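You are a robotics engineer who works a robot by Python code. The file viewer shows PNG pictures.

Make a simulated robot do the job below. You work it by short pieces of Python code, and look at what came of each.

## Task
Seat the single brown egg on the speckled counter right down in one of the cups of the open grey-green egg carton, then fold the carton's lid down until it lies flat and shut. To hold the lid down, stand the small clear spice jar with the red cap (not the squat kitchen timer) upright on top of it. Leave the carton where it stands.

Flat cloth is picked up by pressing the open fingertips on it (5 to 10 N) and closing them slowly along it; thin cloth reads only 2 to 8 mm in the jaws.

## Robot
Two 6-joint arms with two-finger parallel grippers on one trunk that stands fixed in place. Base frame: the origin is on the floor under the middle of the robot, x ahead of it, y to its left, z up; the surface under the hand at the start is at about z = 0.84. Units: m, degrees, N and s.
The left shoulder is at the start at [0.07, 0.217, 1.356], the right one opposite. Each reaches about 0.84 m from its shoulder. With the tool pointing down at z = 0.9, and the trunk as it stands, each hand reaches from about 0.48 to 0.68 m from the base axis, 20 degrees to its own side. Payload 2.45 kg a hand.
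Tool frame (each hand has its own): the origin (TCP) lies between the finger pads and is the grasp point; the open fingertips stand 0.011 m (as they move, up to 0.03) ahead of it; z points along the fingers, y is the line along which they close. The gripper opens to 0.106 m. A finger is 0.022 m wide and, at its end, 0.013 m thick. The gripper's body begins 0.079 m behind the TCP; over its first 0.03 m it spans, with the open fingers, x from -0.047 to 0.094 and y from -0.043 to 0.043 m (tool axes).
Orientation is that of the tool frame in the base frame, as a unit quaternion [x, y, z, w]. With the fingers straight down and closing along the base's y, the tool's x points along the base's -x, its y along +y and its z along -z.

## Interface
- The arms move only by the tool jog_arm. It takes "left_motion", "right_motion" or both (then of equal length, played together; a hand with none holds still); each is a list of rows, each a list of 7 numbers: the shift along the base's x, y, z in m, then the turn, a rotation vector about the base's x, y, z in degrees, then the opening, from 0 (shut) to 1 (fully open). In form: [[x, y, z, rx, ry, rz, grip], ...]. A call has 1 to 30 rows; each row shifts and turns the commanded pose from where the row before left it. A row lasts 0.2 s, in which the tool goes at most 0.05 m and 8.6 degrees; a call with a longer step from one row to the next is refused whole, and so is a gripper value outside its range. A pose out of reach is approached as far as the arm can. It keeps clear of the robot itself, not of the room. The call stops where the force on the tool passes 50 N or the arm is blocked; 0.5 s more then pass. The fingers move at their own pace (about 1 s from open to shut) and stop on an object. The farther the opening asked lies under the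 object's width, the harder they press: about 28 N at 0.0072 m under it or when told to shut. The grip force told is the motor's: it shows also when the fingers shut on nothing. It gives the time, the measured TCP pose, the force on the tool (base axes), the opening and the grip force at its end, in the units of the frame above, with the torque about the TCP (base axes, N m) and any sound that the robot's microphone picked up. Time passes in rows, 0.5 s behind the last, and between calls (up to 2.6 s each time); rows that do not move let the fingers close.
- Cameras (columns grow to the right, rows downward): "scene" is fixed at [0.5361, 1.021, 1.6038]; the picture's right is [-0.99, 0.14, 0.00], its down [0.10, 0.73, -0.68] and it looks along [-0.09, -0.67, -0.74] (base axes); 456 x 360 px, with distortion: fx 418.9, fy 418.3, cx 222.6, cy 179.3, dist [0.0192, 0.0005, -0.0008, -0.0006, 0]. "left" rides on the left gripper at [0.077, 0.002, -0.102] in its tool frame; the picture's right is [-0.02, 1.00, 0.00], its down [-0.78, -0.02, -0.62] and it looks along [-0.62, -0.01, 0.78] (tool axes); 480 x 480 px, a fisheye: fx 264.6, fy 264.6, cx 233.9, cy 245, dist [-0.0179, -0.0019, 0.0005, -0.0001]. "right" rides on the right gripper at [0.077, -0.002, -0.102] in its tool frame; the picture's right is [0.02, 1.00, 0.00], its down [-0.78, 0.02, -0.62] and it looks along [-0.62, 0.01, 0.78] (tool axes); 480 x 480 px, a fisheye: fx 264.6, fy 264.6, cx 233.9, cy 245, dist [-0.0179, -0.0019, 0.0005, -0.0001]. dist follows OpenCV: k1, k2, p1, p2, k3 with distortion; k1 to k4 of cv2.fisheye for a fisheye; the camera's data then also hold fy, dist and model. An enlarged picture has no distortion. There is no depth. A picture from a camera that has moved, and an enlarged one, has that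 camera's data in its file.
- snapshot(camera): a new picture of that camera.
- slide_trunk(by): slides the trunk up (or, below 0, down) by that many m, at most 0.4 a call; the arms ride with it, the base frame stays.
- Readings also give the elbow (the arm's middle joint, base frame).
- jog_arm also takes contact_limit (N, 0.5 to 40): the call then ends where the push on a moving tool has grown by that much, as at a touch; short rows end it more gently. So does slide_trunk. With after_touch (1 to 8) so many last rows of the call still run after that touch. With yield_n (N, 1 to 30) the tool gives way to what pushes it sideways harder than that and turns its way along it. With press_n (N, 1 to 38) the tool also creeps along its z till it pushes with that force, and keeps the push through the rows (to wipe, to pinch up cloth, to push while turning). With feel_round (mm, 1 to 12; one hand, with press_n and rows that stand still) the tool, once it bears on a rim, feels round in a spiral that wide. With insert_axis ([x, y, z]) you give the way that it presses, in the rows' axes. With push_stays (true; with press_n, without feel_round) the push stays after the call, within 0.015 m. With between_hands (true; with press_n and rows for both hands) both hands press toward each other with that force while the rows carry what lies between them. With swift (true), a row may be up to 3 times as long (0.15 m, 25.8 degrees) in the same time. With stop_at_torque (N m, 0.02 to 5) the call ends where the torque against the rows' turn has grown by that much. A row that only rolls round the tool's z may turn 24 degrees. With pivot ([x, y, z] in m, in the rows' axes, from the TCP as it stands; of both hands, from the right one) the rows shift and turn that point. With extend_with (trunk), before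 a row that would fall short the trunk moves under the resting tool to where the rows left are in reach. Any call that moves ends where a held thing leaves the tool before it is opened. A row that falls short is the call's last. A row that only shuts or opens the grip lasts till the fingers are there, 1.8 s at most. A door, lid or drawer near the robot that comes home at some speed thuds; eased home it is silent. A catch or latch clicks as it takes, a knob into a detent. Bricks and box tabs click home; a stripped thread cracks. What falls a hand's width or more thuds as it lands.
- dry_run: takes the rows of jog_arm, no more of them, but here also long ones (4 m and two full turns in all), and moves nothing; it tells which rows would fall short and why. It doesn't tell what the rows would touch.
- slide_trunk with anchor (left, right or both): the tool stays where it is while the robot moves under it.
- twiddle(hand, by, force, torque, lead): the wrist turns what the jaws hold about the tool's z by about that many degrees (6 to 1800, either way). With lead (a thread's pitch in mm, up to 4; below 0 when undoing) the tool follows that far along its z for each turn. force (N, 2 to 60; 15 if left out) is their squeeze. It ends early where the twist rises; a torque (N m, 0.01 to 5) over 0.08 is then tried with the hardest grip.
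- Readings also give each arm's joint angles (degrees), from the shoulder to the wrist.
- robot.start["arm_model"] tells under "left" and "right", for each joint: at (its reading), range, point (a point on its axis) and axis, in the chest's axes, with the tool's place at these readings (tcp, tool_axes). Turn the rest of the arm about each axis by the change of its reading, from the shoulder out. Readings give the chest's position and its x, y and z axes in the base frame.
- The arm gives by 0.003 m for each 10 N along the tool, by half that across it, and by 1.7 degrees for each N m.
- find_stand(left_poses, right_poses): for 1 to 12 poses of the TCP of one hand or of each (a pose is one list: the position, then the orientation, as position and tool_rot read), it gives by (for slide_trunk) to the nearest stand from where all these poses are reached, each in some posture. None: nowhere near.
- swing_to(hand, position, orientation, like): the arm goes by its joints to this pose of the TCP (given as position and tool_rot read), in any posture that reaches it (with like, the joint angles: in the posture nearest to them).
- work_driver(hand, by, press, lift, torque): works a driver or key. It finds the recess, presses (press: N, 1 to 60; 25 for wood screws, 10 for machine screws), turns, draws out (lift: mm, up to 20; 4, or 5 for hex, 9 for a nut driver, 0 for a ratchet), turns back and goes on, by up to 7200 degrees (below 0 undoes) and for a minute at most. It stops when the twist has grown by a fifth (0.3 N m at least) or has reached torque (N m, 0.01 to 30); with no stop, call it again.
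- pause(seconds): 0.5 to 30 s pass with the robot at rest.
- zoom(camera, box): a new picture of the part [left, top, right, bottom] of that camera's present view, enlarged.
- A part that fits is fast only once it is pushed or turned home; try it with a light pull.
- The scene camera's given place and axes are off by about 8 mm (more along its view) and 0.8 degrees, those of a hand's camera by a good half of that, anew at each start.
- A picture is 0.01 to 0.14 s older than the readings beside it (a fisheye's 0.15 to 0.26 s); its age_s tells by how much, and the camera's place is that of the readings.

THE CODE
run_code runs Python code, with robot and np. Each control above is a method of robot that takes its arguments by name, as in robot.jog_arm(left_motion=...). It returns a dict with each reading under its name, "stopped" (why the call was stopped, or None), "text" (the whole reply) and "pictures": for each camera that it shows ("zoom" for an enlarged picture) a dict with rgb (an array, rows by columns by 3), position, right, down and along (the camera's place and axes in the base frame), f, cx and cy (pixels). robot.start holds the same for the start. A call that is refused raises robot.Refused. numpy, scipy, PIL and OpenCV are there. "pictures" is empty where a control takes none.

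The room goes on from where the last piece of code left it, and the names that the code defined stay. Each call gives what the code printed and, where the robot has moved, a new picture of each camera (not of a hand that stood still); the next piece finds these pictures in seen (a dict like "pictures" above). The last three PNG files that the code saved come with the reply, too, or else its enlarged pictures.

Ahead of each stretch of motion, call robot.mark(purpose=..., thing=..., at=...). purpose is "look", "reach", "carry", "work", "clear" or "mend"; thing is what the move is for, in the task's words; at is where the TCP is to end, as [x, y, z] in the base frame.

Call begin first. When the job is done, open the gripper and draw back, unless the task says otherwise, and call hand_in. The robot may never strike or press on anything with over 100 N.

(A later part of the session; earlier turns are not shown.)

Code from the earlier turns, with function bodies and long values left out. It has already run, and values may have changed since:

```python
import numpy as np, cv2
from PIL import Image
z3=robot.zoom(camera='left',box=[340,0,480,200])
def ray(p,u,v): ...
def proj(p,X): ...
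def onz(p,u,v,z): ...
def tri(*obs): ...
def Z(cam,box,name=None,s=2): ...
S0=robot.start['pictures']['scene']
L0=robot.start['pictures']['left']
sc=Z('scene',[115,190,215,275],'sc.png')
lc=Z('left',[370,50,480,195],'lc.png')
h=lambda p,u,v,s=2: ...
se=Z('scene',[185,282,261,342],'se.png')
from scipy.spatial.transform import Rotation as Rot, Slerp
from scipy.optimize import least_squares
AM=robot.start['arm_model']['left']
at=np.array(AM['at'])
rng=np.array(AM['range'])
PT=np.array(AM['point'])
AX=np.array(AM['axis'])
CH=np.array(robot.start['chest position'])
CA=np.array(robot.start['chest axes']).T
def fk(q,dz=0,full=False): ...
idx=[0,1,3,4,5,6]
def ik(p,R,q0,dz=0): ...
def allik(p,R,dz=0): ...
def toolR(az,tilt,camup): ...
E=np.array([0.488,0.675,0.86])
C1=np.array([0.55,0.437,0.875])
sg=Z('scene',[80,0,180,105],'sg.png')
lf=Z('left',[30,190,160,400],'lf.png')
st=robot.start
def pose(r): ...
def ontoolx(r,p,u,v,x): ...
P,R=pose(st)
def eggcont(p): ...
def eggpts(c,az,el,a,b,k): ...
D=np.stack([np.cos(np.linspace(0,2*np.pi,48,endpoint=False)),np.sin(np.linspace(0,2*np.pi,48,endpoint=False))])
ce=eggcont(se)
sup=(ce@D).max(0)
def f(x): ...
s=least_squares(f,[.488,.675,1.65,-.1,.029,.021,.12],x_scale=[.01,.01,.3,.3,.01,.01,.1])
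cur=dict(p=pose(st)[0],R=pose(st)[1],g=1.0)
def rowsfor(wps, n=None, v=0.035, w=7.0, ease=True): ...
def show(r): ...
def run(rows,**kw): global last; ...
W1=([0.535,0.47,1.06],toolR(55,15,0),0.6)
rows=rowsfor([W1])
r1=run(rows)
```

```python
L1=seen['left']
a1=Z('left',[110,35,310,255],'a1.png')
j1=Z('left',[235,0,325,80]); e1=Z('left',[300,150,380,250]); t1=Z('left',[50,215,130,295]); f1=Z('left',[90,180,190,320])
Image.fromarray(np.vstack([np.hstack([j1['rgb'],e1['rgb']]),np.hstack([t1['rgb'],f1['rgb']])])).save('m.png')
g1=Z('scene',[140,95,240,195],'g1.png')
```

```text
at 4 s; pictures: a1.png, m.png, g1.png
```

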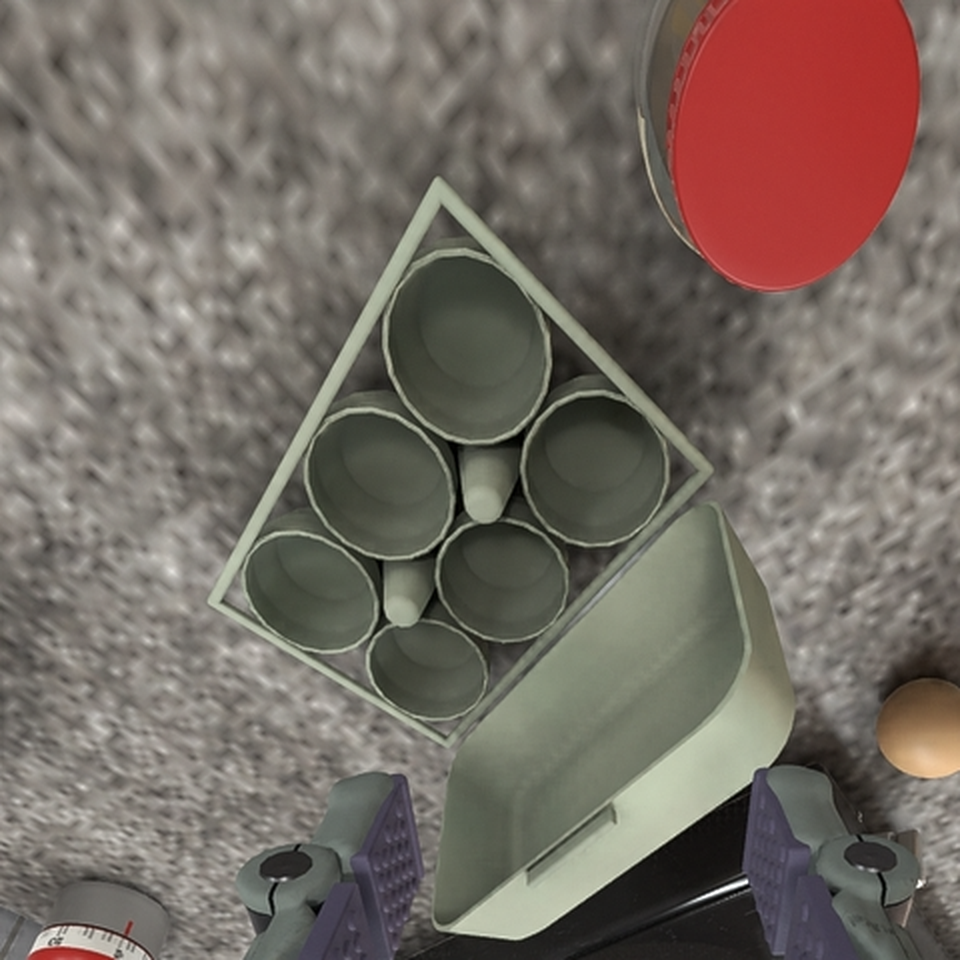

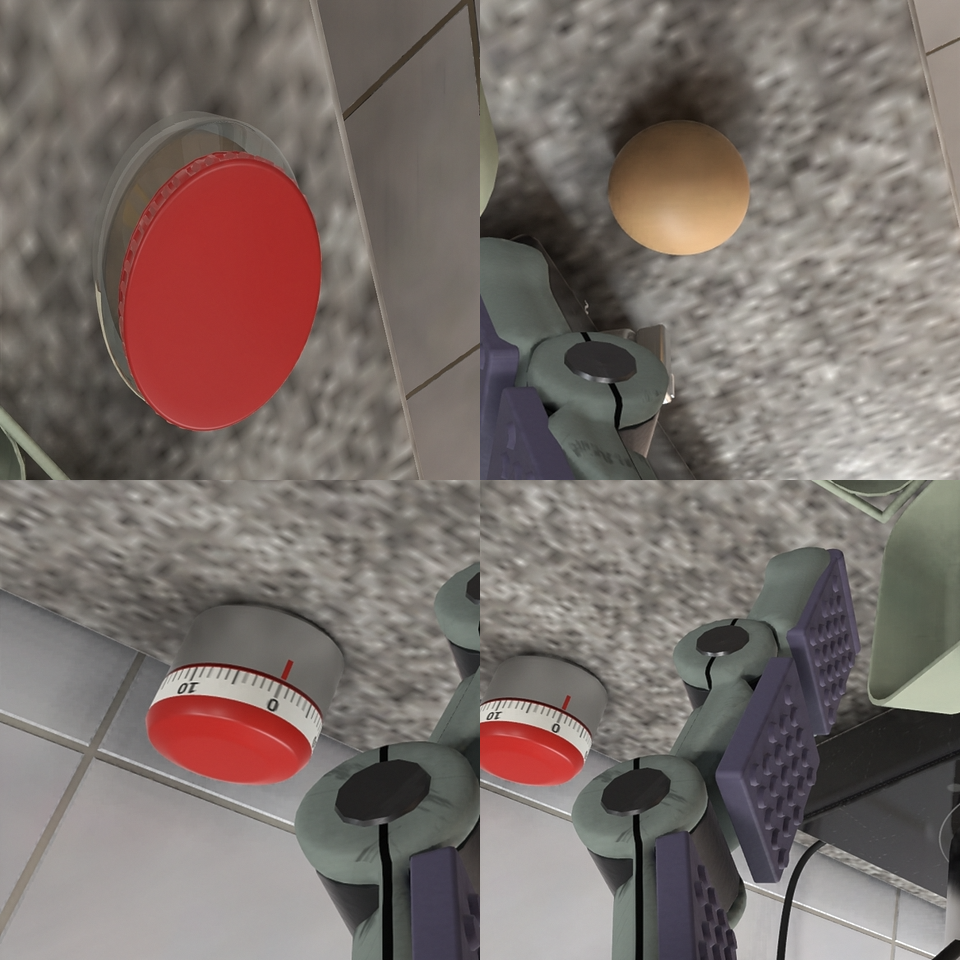

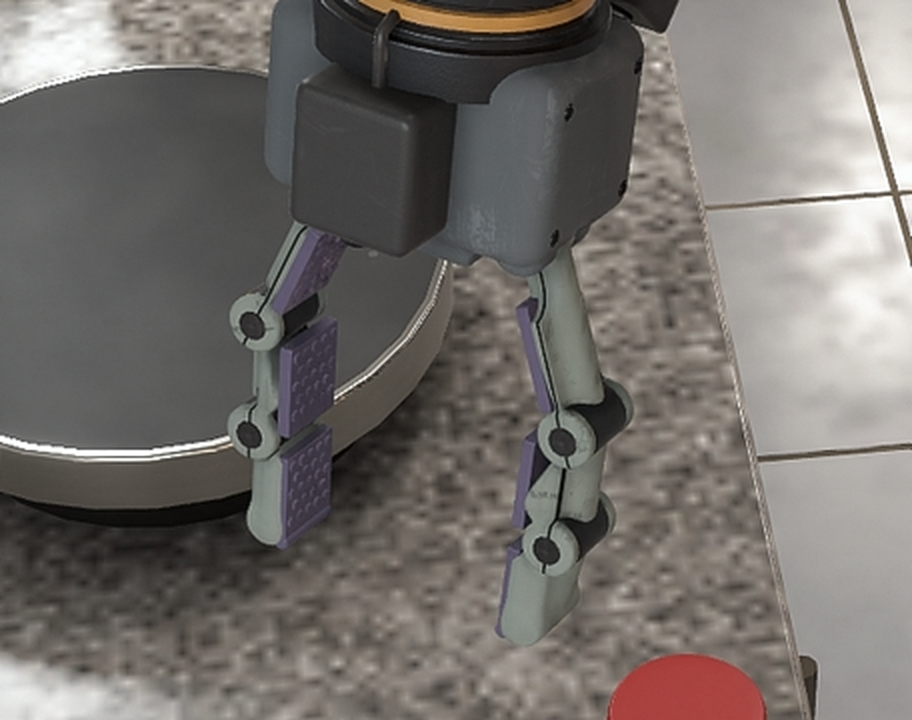

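```python
def tag(p,r): p['tool']=pose(r); return p
for p in (lc,lf,L0,z3['pictures']['zoom']): tag(p,st)
for p in (a1,j1,e1,f1,L1): tag(p,r1)
def corr(p,c):
    q=dict(p)
    if 'tool' in p:
        Rt=p['tool'][1]; dR=Rot.from_rotvec(Rt@c[3:6]).as_matrix(); q['position']=p['position']+Rt@c[:3]
    else:
        dR=Rot.from_rotvec(c[9:12]).as_matrix(); q['position']=p['position']+c[6:9]
    for k in ('right','down','along'): q[k]=dR@p[k]
    return q
tracks={'fn':[h(sc,655,104),h(lc,290,573),h(a1,438,188)],
 'ff':[h(sc,93,253),h(lc,232,890),h(a1,215,601)],
 'bf':[h(sc,166,578),h(lc,408,852),h(a1,446,740)],
 'bn':[h(lc,546,498),h(a1,706,469)],
 'tabn':[h(sc,523,205),h(lc,795,654),h(a1,613,804)],
 'tabf':[h(sc,352,249),h(lc,706,782),h(a1,525,873)],
 'post1':[h(lc,396,675),h(a1,485,504)],'post2':[h(lc,359,789),h(a1,402,612)]}
for k,v in tracks.items(): print(k,tri(*v),tri(*v[-2:]))
def ontooly(r,p,u,v,y):
    P,R=pose(r); o,d=ray(p,u,v); o=R.T@(o-P); d=R.T@d; return o+d*(y-o[1])/d[1]
for uv,y in [((404,775),-.0313),((423,872),-.0313),((757,769),.0313),((743,867),.0313)]:
    print(ontooly(r1,*h(a1,*uv),y),ontoolx(r1,*h(a1,*uv),.011 if uv[1]<800 else -.011))
fa=Z('left',[150,185,190,240]); fb=Z('left',[268,183,308,238])
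Image.fromarray(np.hstack([fa['rgb'],fb['rgb']])).save('m.png')
# counter height by texture between views
def ortho(p,z,x0,x1,y0,y1,res=0.001):
    xs,ys=np.meshgrid(np.arange(x0,x1,res),np.arange(y0,y1,res))
    uv=proj(p,np.stack([xs.ravel(),ys.ravel(),np.full(xs.size,z)],1)).astype(np.float32)
    return cv2.remap(p['rgb'],uv[:,0].reshape(xs.shape),uv[:,1].reshape(xs.shape),cv2.INTER_LINEAR)
def hp(a):
    g=a.astype(np.float32).mean(2); return cv2.GaussianBlur(g,(0,0),1.2)-cv2.GaussianBlur(g,(0,0),6)
def match(pa,pb,x,y,z=0.835,w=0.018,m=0.012):
    A=hp(ortho(pa,z,x-w,x+w-1e-6,y-w,y+w-1e-6)); B=hp(ortho(pb,z,x-w-m,x+w+m-1e-6,y-w-m,y+w+m-1e-6))
    r=cv2.matchTemplate(B,A,cv2.TM_CCOEFF_NORMED); _,mx,_,(i,j)=cv2.minMaxLoc(r)
    if not(0<i<r.shape[1]-1 and 0<j<r.shape[0]-1): return 0,None
    di=.5*(r[j,i-1]-r[j,i+1])/(r[j,i-1]-2*mx+r[j,i+1]); dj=.5*(r[j-1,i]-r[j+1,i])/(r[j-1,i]-2*mx+r[j+1,i])
    return mx,proj(pb,[x-m+(i+di)*.001,y-m+(j+dj)*.001,z])[0]
ctr=[]
for x in np.arange(.44,.85,.04):
    for y in np.arange(.32,.70,.04):
        t=[(L1,*proj(L1,[x,y,.835])[0])]
        for pb in (L0,S0):
            mx,uv=match(L1,pb,x,y)
            if mx>.72: t.append((pb,*uv))
        if len(t)>1: ctr.append(t); print(round(x,2),round(y,2),len(t),tri(*t))
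```

```text
fn (array([0.5322, 0.4063, 0.8639]), [0.0024, 0.0019, 0.004]) (array([0.5329, 0.4044, 0.8689]), [0.0025, 0.0025])
ff (array([0.6807, 0.4375, 0.8662]), [0.0024, 0.0018, 0.0038]) (array([0.6796, 0.4353, 0.8705]), [0.0024, 0.0024])
bf (array([0.6606, 0.5379, 0.8647]), [0.0021, 0.0022, 0.004]) (array([0.6569, 0.5307, 0.8739]), [0.0017, 0.0017])
bn (array([0.512 , 0.5029, 0.8712]), [0.0023, 0.0023]) (array([0.512 , 0.5029, 0.8712]), [0.0023, 0.0023])
tabn (array([0.5649, 0.5234, 0.9741]), [0.0022, 0.001, 0.0025]) (array([0.5656, 0.5221, 0.9754]), [0.0015, 0.0015])
tabf (array([0.6034, 0.5304, 0.975 ]), [0.0027, 0.0014, 0.0035]) (array([0.6034, 0.5272, 0.9778]), [0.0021, 0.0021])
post1 (array([0.5713, 0.4645, 0.8841]), [0.0026, 0.0026]) (array([0.5713, 0.4645, 0.8841]), [0.0026, 0.0026])
post2 (array([0.6207, 0.4747, 0.8834]), [0.0025, 0.0025]) (array([0.6207, 0.4747, 0.8834]), [0.0025, 0.0025])
[ 0.0175 -0.0313  0.0146] [ 0.011  -0.0348  0.0273]
[-0.0018 -0.0313  0.0147] [-0.011  -0.0351  0.0283]
[0.0055 0.0313 0.0371] [0.011  0.029  0.0264]
[-0.0196  0.0313  0.0402] [-0.011   0.0287  0.0276]
0.44 0.52 2 (array([0.4383, 0.5216, 0.8314]), [0.0012, 0.0012])
0.44 0.56 2 (array([0.4382, 0.5619, 0.8317]), [0.0014, 0.0014])
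0.44 0.6 2 (array([0.4383, 0.602 , 0.8322]), [0.0014, 0.0014])
0.44 0.64 2 (array([0.4384, 0.6422, 0.8324]), [0.0013, 0.0013])
0.44 0.68 2 (array([0.4382, 0.6826, 0.8325]), [0.0015, 0.0015])
0.48 0.52 2 (array([0.4784, 0.5216, 0.8316]), [0.0017, 0.0017])
0.48 0.56 2 (array([0.4784, 0.5618, 0.8321]), [0.0016, 0.0016])
0.48 0.6 2 (array([0.4783, 0.602 , 0.8324]), [0.0017, 0.0017])
0.52 0.4 2 (array([0.5173, 0.3985, 0.8373]), [0.0027, 0.0027])
0.52 0.64 2 (array([0.5183, 0.642 , 0.8328]), [0.002, 0.002])
0.56 0.36 3 (array([0.5572, 0.3603, 0.8311]), [0.0038, 0.0028, 0.0017])
0.6 0.32 3 (array([0.5969, 0.3202, 0.8316]), [0.0042, 0.0027, 0.0021])
0.6 0.36 3 (array([0.5969, 0.3603, 0.8317]), [0.0041, 0.0027, 0.002])
0.6 0.4 2 (array([0.5963, 0.3984, 0.8379]), [0.0027, 0.0027])
0.6 0.68 2 (array([0.5895, 0.6578, 0.8546]), [0.003, 0.003])
0.64 0.32 3 (array([0.6368, 0.3202, 0.8321]), [0.0042, 0.0026, 0.0023])
0.64 0.36 2 (array([0.6357, 0.3588, 0.8379]), [0.0029, 0.0029])
0.68 0.32 2 (array([0.6749, 0.3193, 0.838 ]), [0.003, 0.003])
0.68 0.36 2 (array([0.6749, 0.3588, 0.838 ]), [0.003, 0.003])
0.68 0.4 2 (array([0.675 , 0.3983, 0.838 ]), [0.0029, 0.0029])
0.72 0.32 3 (array([0.7162, 0.3203, 0.8327]), [0.0043, 0.0027, 0.0024])
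0.72 0.36 3 (array([0.7163, 0.3602, 0.8327]), [0.0043, 0.0027, 0.0023])
0.72 0.4 3 (array([0.7163, 0.4001, 0.8328]), [0.0042, 0.0026, 0.0022])
0.72 0.44 2 (array([0.715 , 0.4378, 0.8371]), [0.003, 0.003])
0.72 0.48 3 (array([0.7165, 0.48  , 0.8328]), [0.0041, 0.0026, 0.002])
0.72 0.52 3 (array([0.7169, 0.5202, 0.8326]), [0.0039, 0.0025, 0.0018])
0.76 0.32 3 (array([0.7561, 0.3202, 0.8329]), [0.0043, 0.0027, 0.0023])
0.76 0.36 3 (array([0.756 , 0.3601, 0.833 ]), [0.0043, 0.0028, 0.0022])
0.76 0.4 3 (array([0.7561, 0.4   , 0.833 ]), [0.0042, 0.0027, 0.0021])
0.76 0.44 3 (array([0.7564, 0.44  , 0.8328]), [0.0041, 0.0026, 0.002])
0.76 0.48 3 (array([0.7565, 0.48  , 0.8328]), [0.004, 0.0026, 0.0019])
0.76 0.52 3 (array([0.7569, 0.5201, 0.8326]), [0.0038, 0.0025, 0.0018])
0.8 0.4 2 (array([0.7961, 0.4013, 0.8354]), [0.0027, 0.0027])
0.8 0.44 3 (array([0.7965, 0.4397, 0.8327]), [0.004, 0.0027, 0.0019])
0.8 0.48 3 (array([0.7967, 0.4799, 0.8327]), [0.0039, 0.0026, 0.0018])
0.8 0.52 3 (array([0.7969, 0.52  , 0.8326]), [0.0038, 0.0026, 0.0017])
0.84 0.44 2 (array([0.8362, 0.441 , 0.8353]), [0.0026, 0.0026])
0.84 0.48 2 (array([0.8368, 0.4809, 0.8348]), [0.0025, 0.0025])
0.84 0.52 3 (array([0.8371, 0.52  , 0.8325]), [0.0037, 0.0026, 0.0015])
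at 4 s; pictures: m.png
```

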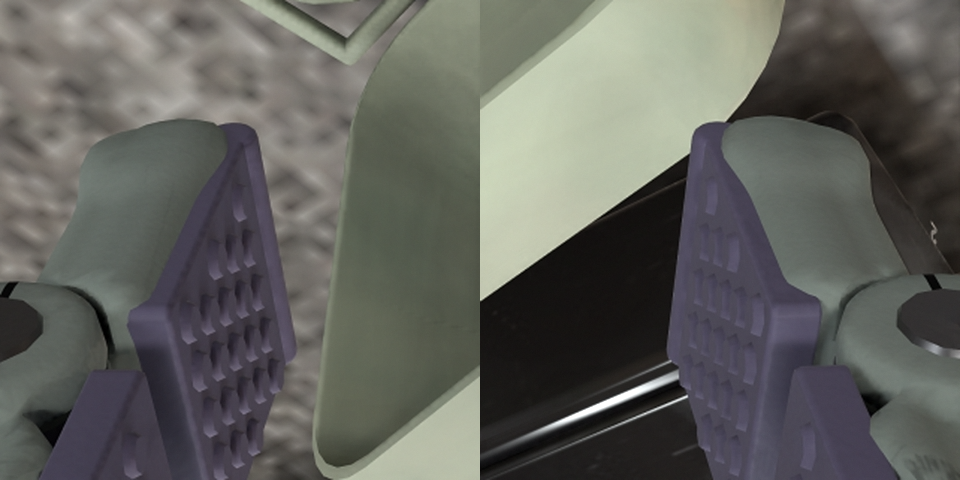

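```python
for p in (fa,fb): tag(p,r1)
ctr=[t for t in ctr if tri(*t)[0][2]<0.845]
fobs=[(fa,256,128,r1,1,-1),(fa,296,358,r1,-1,-1),(fb,213,127,r1,1,1),(fb,187,356,r1,-1,1),
      (*h(g1,284,547),r1,-1,-1),(*h(g1,330,512),r1,1,-1),(*h(g1,497,634),r1,-1,1)]
def tri2(obs,c):
    A=np.zeros((3,3)); b=np.zeros(3); R=[]
    for p,u,v in obs:
        o,d=ray(corr(p,c),u,v); M=np.eye(3)-np.outer(d,d); A+=M; b+=M@o; R.append((o,M))
    X=np.linalg.solve(A,b); return X,np.concatenate([M@(X-o) for o,M in R])
def ba(x):
    c=x[:12]; out=[c/np.r_[[.003]*3,[.006]*3,[.006]*3,[.01]*3]]
    for k,t in tracks.items():
        X,e=tri2(t,c); out.append(e/.0005)
        if k in('fn','ff','bn','bf'): out.append([(X[2]-x[14])/.001])
    for t in ctr:
        X,e=tri2(t,c); out+= [e/.001,[(X[2]-x[12])/.0015]]
    for p,u,v,r,sx,sy in fobs:
        P,R=pose(r); X=P+R@[sx*.0107,sy*r['left_gripper_width']/2,x[13]]; o,d=ray(corr(p,c),u,v)
        out.append(np.cross(d,X-o)/(.0004 if 'tool' in p else .0007))
    return np.concatenate(out)
sb_=least_squares(ba,np.r_[np.zeros(12),.835,.027,.866],x_scale=.005,loss='soft_l1'); CC=sb_.x[:12]; ZC=sb_.x[12]
print(sb_.x,np.sqrt(np.diag(np.linalg.inv(sb_.jac.T@sb_.jac))),np.std(sb_.fun))
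for k,t in tracks.items():
    X,e=tri2(t,CC); print(k,X,np.abs(e).max())
ce1=eggcont(e1); sup1=(ce1@D).max(0)
eobs=[(se,sup),(e1,sup1)]
def fe(x):
    pts=eggpts(x[:3],*x[3:]); return np.concatenate([((proj(corr(p,CC),pts)@D).max(0)-s_-.5)/p['f']*((x[:3]-p['position'])@p['along'])*1000 for p,s_ in eobs])
s=least_squares(fe,[.488,.675,.857,1.7,-.1,.028,.021,.14],x_scale=[.01,.01,.01,.3,.3,.01,.01,.1]); EG=s.x; print(s.x,np.degrees(s.x[3:5]),np.abs(s.fun).max())
print('stove corner',tri2([h(se,62,262),(fb,368,113)],CC))
```

```text
[ 0.0018  0.002  -0.0078 -0.0055 -0.0086 -0.0016  0.0074 -0.0016  0.0121
 -0.0008  0.0106  0.0007  0.8452  0.0191  0.8779] [0.0006 0.0004 0.004  0.0014 0.0026 0.0033 0.0035 0.0032 0.0044 0.0038
 0.0026 0.0039 0.0049 0.0043 0.0048] 0.42204671995607257
fn [0.531  0.4064 0.8776] 0.0008861046014070531
ff [0.6787 0.4383 0.8783] 0.00022495682861109546
bf [0.6586 0.538  0.877 ] 0.0013073835069581296
bn [0.5104 0.5059 0.8785] 0.00016431492724325292
tabn [0.5635 0.5221 0.9855] 0.0012307761168306815
tabf [0.602  0.5296 0.9861] 0.00021505542308798185
post1 [0.5699 0.4672 0.8917] 3.404364789759569e-05
post2 [0.6197 0.4777 0.8909] 1.5536714539013734e-06
[ 0.4862  0.6693  0.8602  1.5182  0.2389  0.0302  0.0213 -0.0217] [86.9879 13.6901] 3.29597414357225
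stove corner (array([0.5398, 0.6525, 0.873 ]), array([-0.0074,  0.0011, -0.0006,  0.0074, -0.0011,  0.0006]))
at 4 s; pictures: none, as the robot has not moved
```

```python
def tipz(w): return None
fobs2=[(*h(lf,736,113),st,1,-1),(*h(lf,772,221),st,-1,-1)]
ba0=ba
def ba(x):
    out=[ba0(x),[(x[12]-0.84)/.004]]
    for p,u,v,r,sx,sy in fobs2:
        P,R=pose(r); X=P+R@[sx*.0107,sy*.053,.0105]; o,d=ray(corr(p,x[:12]),u,v); out.append(np.cross(d,X-o)/.0005)
    return np.concatenate(out)
def solve():
    global CC,ZC,sb_
    sb_=least_squares(ba,np.r_[np.zeros(12),.835,.027,.866],x_scale=.005,loss='soft_l1'); CC=sb_.x[:12]; ZC=sb_.x[12]
    print(sb_.x,np.sqrt(np.diag(np.linalg.inv(sb_.jac.T@sb_.jac))),np.std(sb_.fun))
    for k,t in tracks.items():
        X,e=tri2(t,CC); print(k,X,np.abs(e).max().round(4))
solve()
def eggcont2(p,rect):
    m=np.zeros(p['rgb'].shape[:2],np.uint8)
    cv2.grabCut(np.ascontiguousarray(p['rgb']),m,rect,None,None,5,cv2.GC_INIT_WITH_RECT)
    m=((m==1)|(m==3)).astype(np.uint8); m=cv2.morphologyEx(m,cv2.MORPH_OPEN,cv2.getStructuringElement(cv2.MORPH_ELLIPSE,(21,21)))
    return max(cv2.findContours(m,cv2.RETR_EXTERNAL,cv2.CHAIN_APPROX_NONE)[0],key=cv2.contourArea)[:,0].astype(float)
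ce1=eggcont2(e1,(124,116,152,143)); eobs=[(se,sup),(e1,(ce1@D).max(0))]
s=least_squares(fe,[.488,.675,.857,1.7,-.1,.028,.021,.14],x_scale=[.01,.01,.01,.3,.3,.01,.01,.1]); EG=s.x; print(s.x,np.degrees(s.x[3:5]),np.abs(s.fun).max(),eggpts(EG[:3],*EG[3:])[:,2].min())
im=e1['rgb'].copy(); cv2.polylines(im,[ce1.astype(np.int32)],True,(0,255,0),1); Image.fromarray(im).save('m.png')
for uv in [(62,262),(152,400),(170,590),(232,600),(300,630)]:
    print(uv,[onz(*h(corr(se,CC),*uv),z) for z in (.85,.88,.91)])
```

```text
[ 0.0014  0.0024 -0.0024 -0.0064 -0.0067  0.001   0.0109  0.0005  0.0096
  0.001   0.0125 -0.0024  0.8388  0.0245  0.8718] [0.0006 0.0004 0.0007 0.0014 0.0026 0.0018 0.0025 0.0025 0.0036 0.0038
 0.0026 0.0025 0.0012 0.0009 0.0013] 0.4611130172595773
fn [0.5312 0.4078 0.8716] 0.001
ff [0.6794 0.4394 0.8721] 0.0002
bf [0.6595 0.5394 0.8708] 0.0013
bn [0.5108 0.5076 0.8726] 0.0001
tabn [0.5642 0.5236 0.9798] 0.0013
tabf [0.6028 0.531  0.9804] 0.0003
post1 [0.5704 0.4687 0.8856] 0.0001
post2 [0.6203 0.4791 0.8847] 0.0
[ 0.4873  0.675   0.8588  1.7389 -0.1481  0.0277  0.0209  0.1483] [99.6322 -8.4868] 0.29575903016383187 0.8381305402305266
(62, 262) [array([0.5482, 0.6448, 0.85  ]), array([0.5481, 0.6596, 0.88  ]), array([0.5481, 0.6744, 0.91  ])]
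(152, 400) [array([0.5361, 0.6699, 0.85  ]), array([0.5365, 0.6838, 0.88  ]), array([0.5369, 0.6976, 0.91  ])]
(170, 590) [array([0.5363, 0.7009, 0.85  ]), array([0.5368, 0.7135, 0.88  ]), array([0.5372, 0.7261, 0.91  ])]
(232, 600) [array([0.527 , 0.7038, 0.85  ]), array([0.5278, 0.7162, 0.88  ]), array([0.5286, 0.7287, 0.91  ])]
(300, 630) [array([0.5172, 0.7098, 0.85  ]), array([0.5183, 0.7221, 0.88  ]), array([0.5195, 0.7343, 0.91  ])]
at 4 s; pictures: m.png
```

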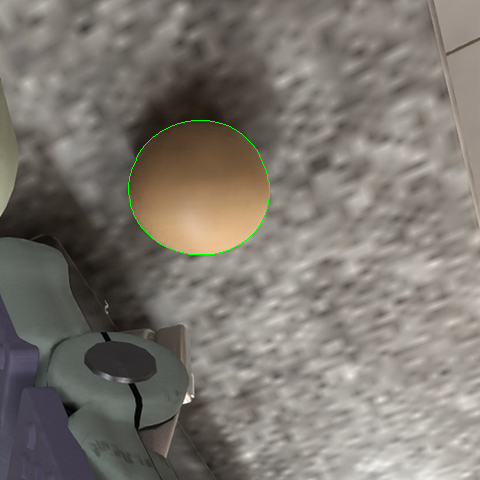

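```python
ex=np.array([.978,.209,0]); ex/=np.linalg.norm(ex); ey=np.array([-ex[1],ex[0],0]); ez=np.array([0,0,1.])
RC=np.stack([ex,ey,ez],1); H=np.array([.5847,.5255,.872]); CEN=np.array([.5952,.4735,.872])
def tipz(w): return np.interp(w,[0,.02,.042,.0626,.085,.106],[.0295,.029,.0275,.0245,.019,.011])
def boxpts(x,y,z,n=5):
    return np.array(np.meshgrid(np.linspace(*x,n),np.linspace(*y,n),np.linspace(*z,n))).reshape(3,-1).T
def handparts(w):
    t=tipz(w); d={}
    for s_,n in((1,'+'),(-1,'-')):
        d['tip'+n]=boxpts((-.011,.011),(s_*w/2,s_*(w/2+.013)),(t-.025,t))
        d['knuck'+n]=boxpts((-.012,.012),(s_*w/2,s_*(w/2+.02)),(t-.072,t-.024))
    d['body']=boxpts((-.028,.028),(-.043,.043),(-.135,-.079)); d['box']=boxpts((-.047,-.027),(-.022,.022),(-.135,-.088))
    d['cam']=boxpts((.068,.097),(-.012,.016),(-.127,-.096)); d['brk']=boxpts((.03,.08),(-.008,.008),(-.145,-.115))
    a=np.linspace(0,2*np.pi,16); d['wrist']=np.array([[.045*np.cos(i),.045*np.sin(i),z] for i in a for z in(-.14,-.18,-.22,-.26)])
    return d
def sdbox(X,c,R,hs):
    q=np.abs((X-c)@R)-hs; return np.linalg.norm(np.maximum(q,0),axis=1)+np.minimum(q.max(1),0)
def lidR(ang): return RC@Rot.from_euler('x',-ang,degrees=True).as_matrix()
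def sdlid(X,ang): return sdbox(X,H+lidR(ang)@[0,-.053,.021],lidR(ang),np.array([.077,.053,.021]))
JAR=np.array([.457,.441])
def sdjar(X):
    q=np.stack([np.linalg.norm(X[:,:2]-JAR,axis=1)-.027,X[:,2]-.929],1); return np.linalg.norm(np.maximum(q,0),axis=1)+np.minimum(q.max(1),0)
OBS=dict(lid=lambda X:sdlid(X,97),jar=sdjar,counter=lambda X:X[:,2]-ZC,
 stove=lambda X:np.minimum(sdbox(X,np.array([.7,.8,.85]),np.eye(3),np.array([.164,.135,.012])),sdbox(X,np.array([.7,.8,.87]),np.eye(3),np.array([.157,.135,.035]))),
 knob=lambda X:sdbox(X,np.array([.528,.727,.875]),np.eye(3),np.array([.016,.018,.018])),
 tray=lambda X:sdbox(X,CEN-[0,0,.016],RC,np.array([.078,.053,.0175])),
 roti=lambda X:sdbox(X,np.array([.6,.18,.875]),np.eye(3),np.array([.12,.12,.04])))
def clear(p,R,w,th=.03,obs=None):
    o={}
    for n,pts in handparts(w).items():
        X=p+pts@R.T
        for k,fn in (obs or OBS).items():
            d=fn(X).min()
            if d<th: o[n+'/'+k]=round(float(d),4)
    return o
def eaxis(E): return np.array([np.cos(E[3])*np.cos(E[4]),np.sin(E[3])*np.cos(E[4]),np.sin(E[4])])
Wd=EG[:3]-.004*eaxis(EG)
for az,t,lean in [(90,22,6),(93,20,8),(90,20,0),(95,20,10),(88,20,4),(92,18,7)]:
    R=Rot.from_rotvec(-lean*np.array([np.cos(np.radians(az)),np.sin(np.radians(az)),0]),degrees=True).as_matrix()@toolR(az,t,0)
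    p=Wd-R@[-.004,0,.0205]
    print(az,t,lean,p,R[:,2],'egg axis in tool',R.T@eaxis(EG),clear(p,R,.058),allik(p,R))
```

```text
90 22 6 [0.4862 0.6597 0.8768] [ 0.0969  0.3746 -0.9221] egg axis in tool [-0.8556  0.18    0.4853] {'tip+/counter': 0.0063, 'knuck+/counter': 0.0273, 'tip-/counter': 0.0137, 'tip-/stove': 0.0055, 'tip-/knob': 0.0297, 'knuck-/stove': 0.0082, 'body/lid': 0.0232, 'cam/lid': 0.0075, 'brk/lid': 0.0136, 'wrist/lid': 0.0221} [[29.0, 40.0, 0.0, 40.0, 17.0, -63.0, 67.0]]
93 20 8 [0.4861 0.6602 0.8771] [ 0.1127  0.3484 -0.9305] egg axis in tool [-0.8786  0.1337  0.4584] {'tip+/counter': 0.0053, 'knuck+/counter': 0.0263, 'tip-/counter': 0.0152, 'tip-/stove': 0.005, 'tip-/knob': 0.0275, 'knuck-/stove': 0.0086, 'cam/lid': 0.0047, 'brk/lid': 0.0114, 'wrist/lid': 0.027} [[29.0, 41.0, 0.0, 39.0, 20.0, -62.0, 69.0]]
90 20 0 [0.488  0.6603 0.8773] [ 0.      0.342  -0.9397] egg axis in tool [-0.8658  0.1655  0.4722] {'tip+/counter': 0.0111, 'tip-/counter': 0.0111, 'tip-/stove': 0.006, 'tip-/knob': 0.0297, 'knuck-/stove': 0.006, 'body/lid': 0.0241, 'cam/lid': -0.001, 'brk/lid': 0.0031, 'wrist/lid': 0.0244} [[44.0, 37.0, 0.0, 19.0, 9.0, -61.0, 61.0]]
95 20 10 [0.4858 0.6601 0.877 ] [ 0.1327  0.3549 -0.9254] egg axis in tool [-0.8814  0.1043  0.4607] {'tip+/counter': 0.0039, 'knuck+/counter': 0.0246, 'tip-/counter': 0.0162, 'tip-/stove': 0.0048, 'tip-/knob': 0.0261, 'knuck-/stove': 0.009, 'cam/lid': 0.0037, 'brk/lid': 0.011, 'wrist/lid': 0.0271} [[26.0, 41.0, 0.0, 42.0, 21.0, -62.0, 72.0]]
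88 20 4 [0.4864 0.6604 0.8772] [ 0.0774  0.3395 -0.9374] egg axis in tool [-0.8647  0.2092  0.4566] {'tip+/counter': 0.0082, 'knuck+/counter': 0.0298, 'tip-/counter': 0.0131, 'tip-/stove': 0.0057, 'knuck-/stove': 0.0076, 'body/lid': 0.0264, 'cam/lid': 0.0088, 'brk/lid': 0.014, 'wrist/lid': 0.0264} [[33.0, 40.0, 0.0, 35.0, 18.0, -63.0, 62.0]]
92 18 7 [0.4861 0.6609 0.8775] [ 0.105   0.3129 -0.944 ] egg axis in tool [-0.892   0.1484  0.427 ] {'tip+/counter': 0.0064, 'knuck+/counter': 0.0279, 'tip-/counter': 0.0151, 'tip-/stove': 0.0052, 'tip-/knob': 0.0283, 'knuck-/stove': 0.0084, 'cam/lid': 0.0054, 'brk/lid': 0.0114} [[31.0, 41.0, 0.0, 36.0, 21.0, -62.0, 65.0]]
at 4 s; pictures: none, as the robot has not moved
```

```python
def pathclear(rows,th=.03,obs=None):
    p=cur['p'].copy(); R=cur['R'].copy()
    for i,x in enumerate(rows):
        p=p+x[:3]; R=Rot.from_rotvec(x[3:6],degrees=True).as_matrix()@R
        print(i,p,clear(p,R,x[6]*.106,th,obs))
az,t,lean=88,22,6
RG=Rot.from_rotvec(-lean*np.array([np.cos(np.radians(az)),np.sin(np.radians(az)),0]),degrees=True).as_matrix()@toolR(az,t,0)
PG=Wd-RG@[-.004,0,.0205]
mid=lambda A,B,s:Slerp([0,1],Rot.from_matrix([A,B]))(s).as_matrix()
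rows=rowsfor([([.49,.56,1.045],mid(cur['R'],RG,.7),.57),([.475,.605,1.005],RG,.56),(PG-.07*RG[:,2],RG,.56)],v=.03)
pathclear(rows); print(robot.dry_run(left_motion=rows)['text'])
robot.mark(purpose='reach',thing='brown egg',at=PG.tolist())
r2=run(rows)
```

```text
0 [0.5301 0.4797 1.0584] {}
1 [0.5204 0.4992 1.0551] {}
2 [0.5082 0.5236 1.0511] {}
3 [0.496  0.5479 1.047 ] {}
4 [0.4866 0.5702 1.0359] {}
5 [0.4798 0.5906 1.0178] {'tip-/lid': 0.028}
6 [0.4754 0.6084 0.9975] {}
7 [0.4766 0.6199 0.972 ] {}
8 [0.4776 0.6292 0.9516] {}
9 [0.4781 0.6338 0.9414] {}
every row is in reach
stopped: None
t: 6.2
left_position: [0.476, 0.6336, 0.945]
left_tool_rot: [-0.688, 0.699, 0.098, 0.171]
left_wrist_force: [-0.2, -0.9, -0.6]
left_wrist_torque: [-0.02, 0.0, -0.01]
left_gripper_width: 0.06
left_gripper_force: 0.0
left_joint angles: [14.1, 48.7, 0.0, 68.1, 27.2, -77.2, 75.1]
left_elbow: [0.1457, 0.4403, 1.1729]
left joints allow a turn about the tool's z of: [240.0, -90.0]
trunk travel left (down, up): [-0.828, 0.112]
chest position: [0.0049, 0.0014, 1.3562]
err [-0.0021 -0.0002  0.0036] [ 0.0631  0.3617 -0.0027]
at 6 s; pictures: scene, left
```

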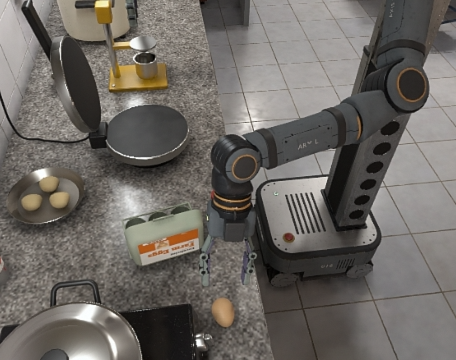

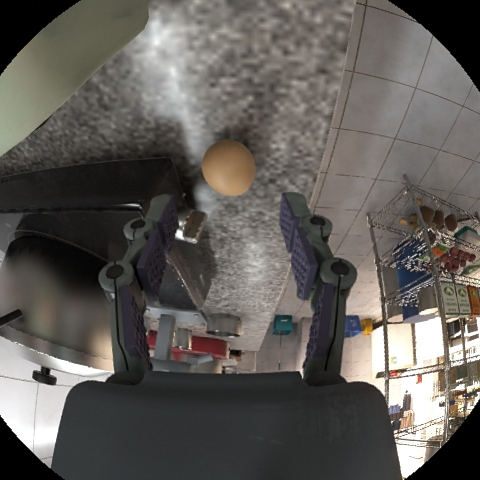

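```python
cur['p'],cur['R']=pose(r2)
L2=tag(seen['left'],r2)
e2=tag(Z('left',[150,120,280,250]),r2); g2=Z('scene',[170,235,280,355],'g2.png')
uv=proj(corr(e2,CC),eggpts(EG[:3],*EG[3:])); lo=uv.min(0).astype(int)-14; hi=uv.max(0).astype(int)+14
ce2=eggcont2(e2,(lo[0],lo[1],hi[0]-lo[0],hi[1]-lo[1]))
im=e2['rgb'].copy(); cv2.polylines(im,[ce2.astype(np.int32)],True,(0,255,0),1); cv2.polylines(im,[cv2.convexHull(uv.astype(np.int32))],True,(255,0,0),1); Image.fromarray(im).resize((960,960)).save('m.png')
n0=len(ctr)
for x in (.44,.47,.5):
    for y in (.54,.57,.6,.63):
        t=[(L1,*proj(L1,[x,y,.838])[0])]
        for pb in (L2,S0):
            mx,uv=match(L1,pb,x,y,.838)
            if mx>.7: t.append((pb,*uv))
        if len(t)>2: ctr.append(t)
print(len(ctr)-n0); solve()
eobs=eobs[:2]+[(e2,(ce2@D).max(0))]
s=least_squares(fe,EG,x_scale=[.01,.01,.01,.3,.3,.01,.01,.1]); EG=s.x; print(s.x,np.degrees(s.x[3:5]),np.abs(s.fun).max(),eggpts(EG[:3],*EG[3:])[:,2].min())
```

```text
7
[ 0.0012  0.002  -0.0026 -0.0078 -0.0052 -0.0011  0.0112  0.0004  0.0086
 -0.0002  0.0147 -0.0013  0.8397  0.0242  0.8727] [0.0005 0.0003 0.0008 0.0013 0.0019 0.0015 0.0024 0.0023 0.003  0.0035
 0.0024 0.0022 0.0012 0.0009 0.0013] 0.44903679324001894
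fn [0.5307 0.4076 0.8725] 0.001
ff [0.6785 0.4395 0.8728] 0.0002
bf [0.6585 0.5393 0.8715] 0.0014
bn [0.5102 0.5066 0.8744] 0.0001
tabn [0.5637 0.5234 0.9804] 0.0012
tabf [0.6022 0.5309 0.9809] 0.0002
post1 [0.5697 0.4683 0.8868] 0.0001
post2 [0.6195 0.4788 0.8858] 0.0
[ 0.4863  0.6738  0.8584  1.7354 -0.1525  0.0277  0.0209  0.1249] [99.4283 -8.7389] 1.1219661396478735 0.8376710332333931
at 6 s; pictures: g2.png, m.png
```

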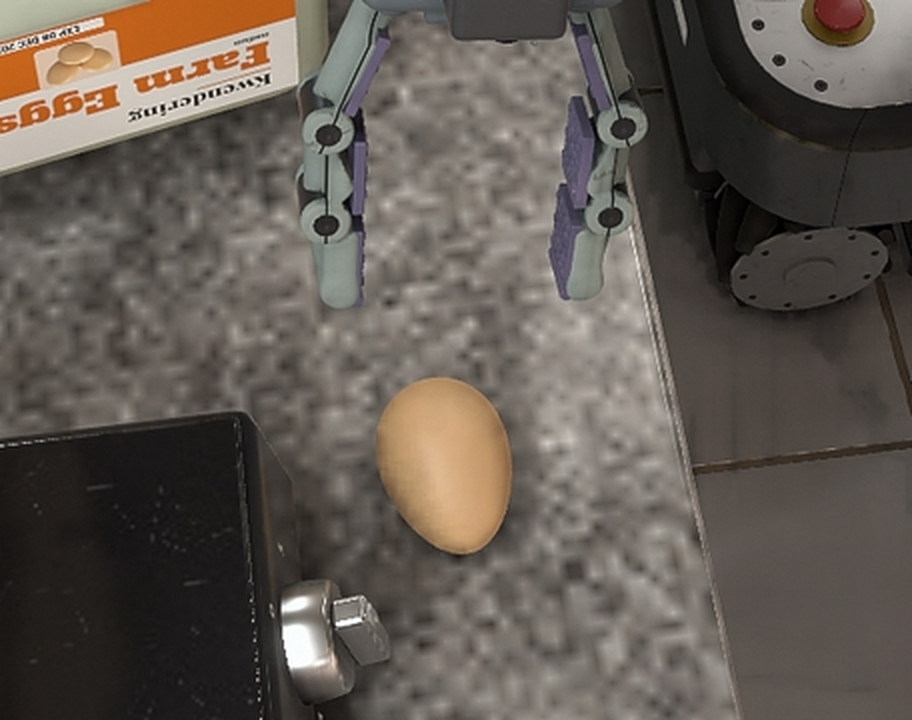

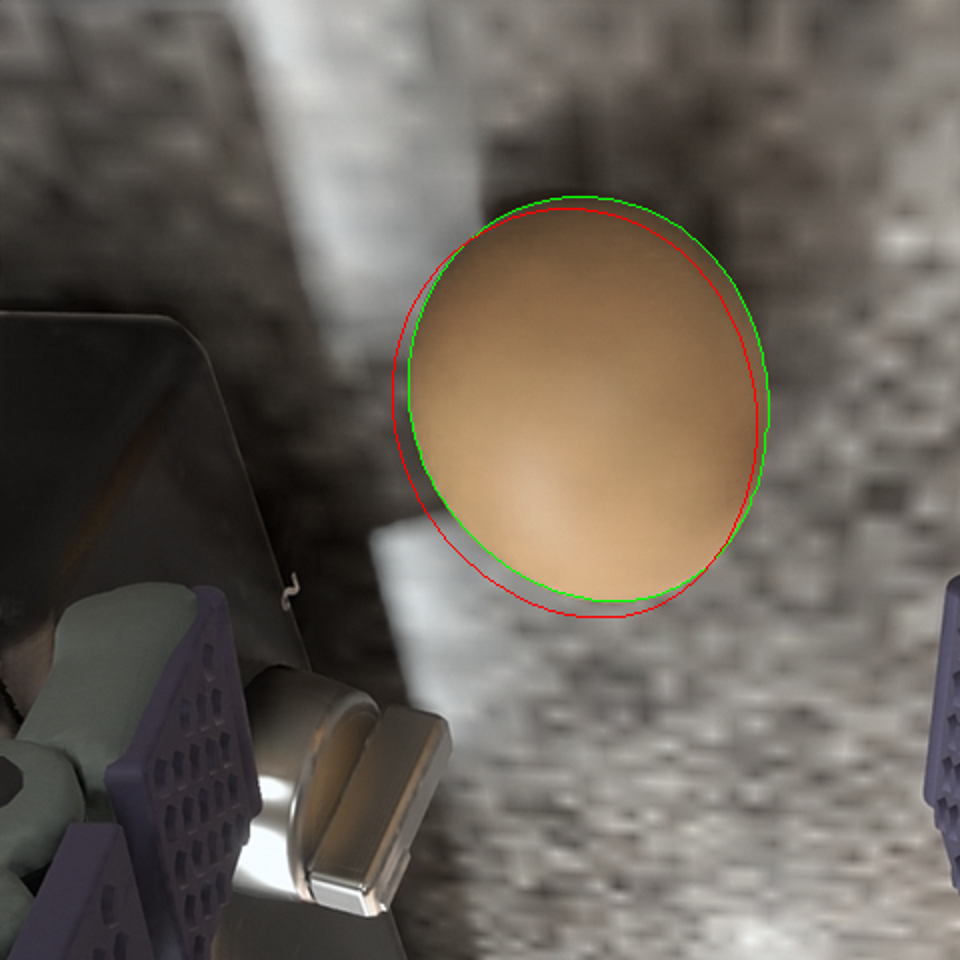

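```python
Wd=np.array([.486,.6733,.859])-.004*eaxis(EG)
PG=Wd-RG@[-.003,0,.0195]; print(PG,clear(PG,RG,.058))
rows=rowsfor([(PG,RG,.53)],v=.018)
r3=run(rows)
e3=tag(Z('left',[150,160,310,320],'e3.png'),r3); g3=Z('scene',[180,265,270,345],'g3.png')
```

```text
[0.4845 0.6594 0.8765] {'tip+/counter': 0.0051, 'knuck+/counter': 0.0261, 'tip-/counter': 0.0125, 'tip-/stove': 0.007, 'knuck-/stove': 0.0097, 'body/lid': 0.0226, 'cam/lid': 0.0125, 'brk/lid': 0.0184, 'wrist/lid': 0.0233}
stopped: None
t: 8.0
left_position: [0.4835, 0.6601, 0.8766]
left_tool_rot: [-0.688, 0.698, 0.094, 0.173]
left_wrist_force: [0.3, 0.5, -0.6]
left_wrist_torque: [0.0, -0.01, 0.0]
left_gripper_width: 0.0569
left_gripper_force: 0.1
left_joint angles: [25.1, 41.0, 0.0, 44.1, 19.5, -62.9, 66.4]
left_elbow: [0.1918, 0.4112, 1.1667]
left joints allow a turn about the tool's z of: [230.0, -100.0]
trunk travel left (down, up): [-0.828, 0.112]
chest position: [0.0051, 0.0014, 1.3562]
err [-0.001   0.0007  0.0001] [-0.0883 -0.1335 -0.0249]
at 8 s; pictures: scene, left, e3.png, g3.png
```

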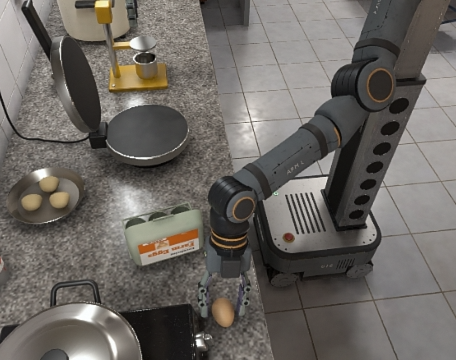

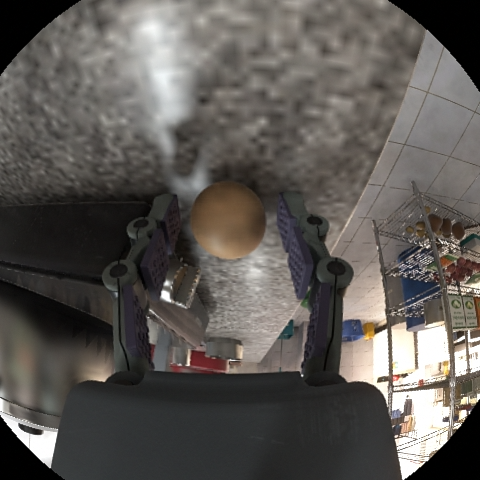

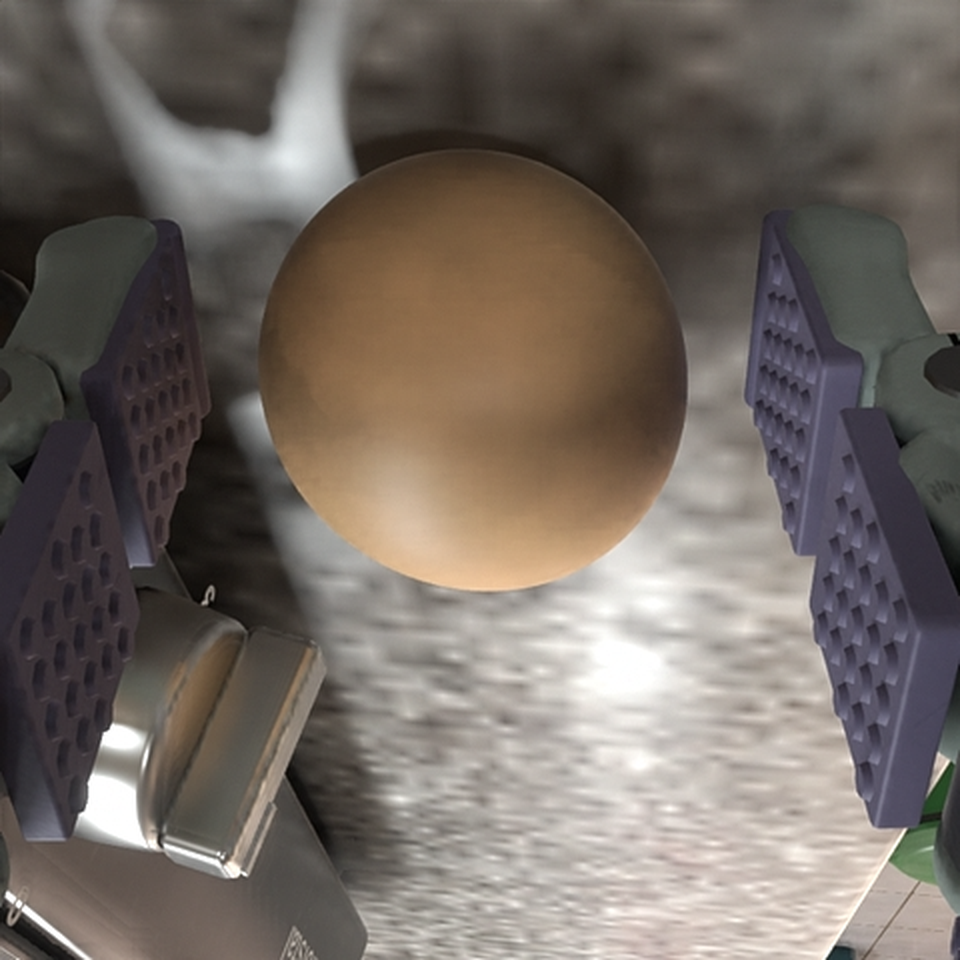

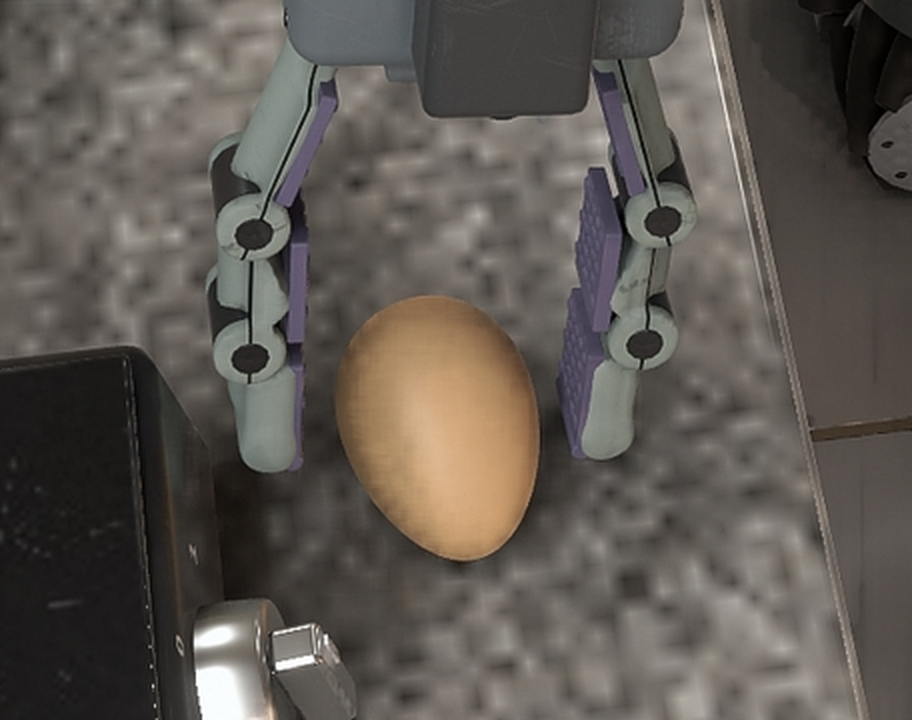

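```python
r4=run([[0,0,0,0,0,0,g] for g in (.46,.41,.368,.368)])
e4=tag(Z('left',[150,160,310,320],'e3.png'),r4); g4=Z('scene',[180,265,270,345],'g3.png')
```

```text
stopped: None
t: 9.8
left_position: [0.4843, 0.6604, 0.8756]
left_tool_rot: [-0.688, 0.698, 0.094, 0.172]
left_wrist_force: [-0.1, 0.0, 0.7]
left_mean force: [-0.3, 0.02, -0.03]
left_wrist_torque: [0.02, 0.02, 0.02]
left_gripper_width: 0.0408
left_gripper_force: 3.3
left_joint angles: [25.5, 41.1, 0.0, 43.6, 19.8, -62.8, 66.0]
left_elbow: [0.1936, 0.4104, 1.1672]
left joints allow a turn about the tool's z of: [230.0, -100.0]
trunk travel left (down, up): [-0.828, 0.112]
chest position: [0.0052, 0.0014, 1.3562]
err [-0.0002  0.001  -0.0009] [-0.1672 -0.0535 -0.014 ]
at 10 s; pictures: scene, left, e3.png, g3.png
```

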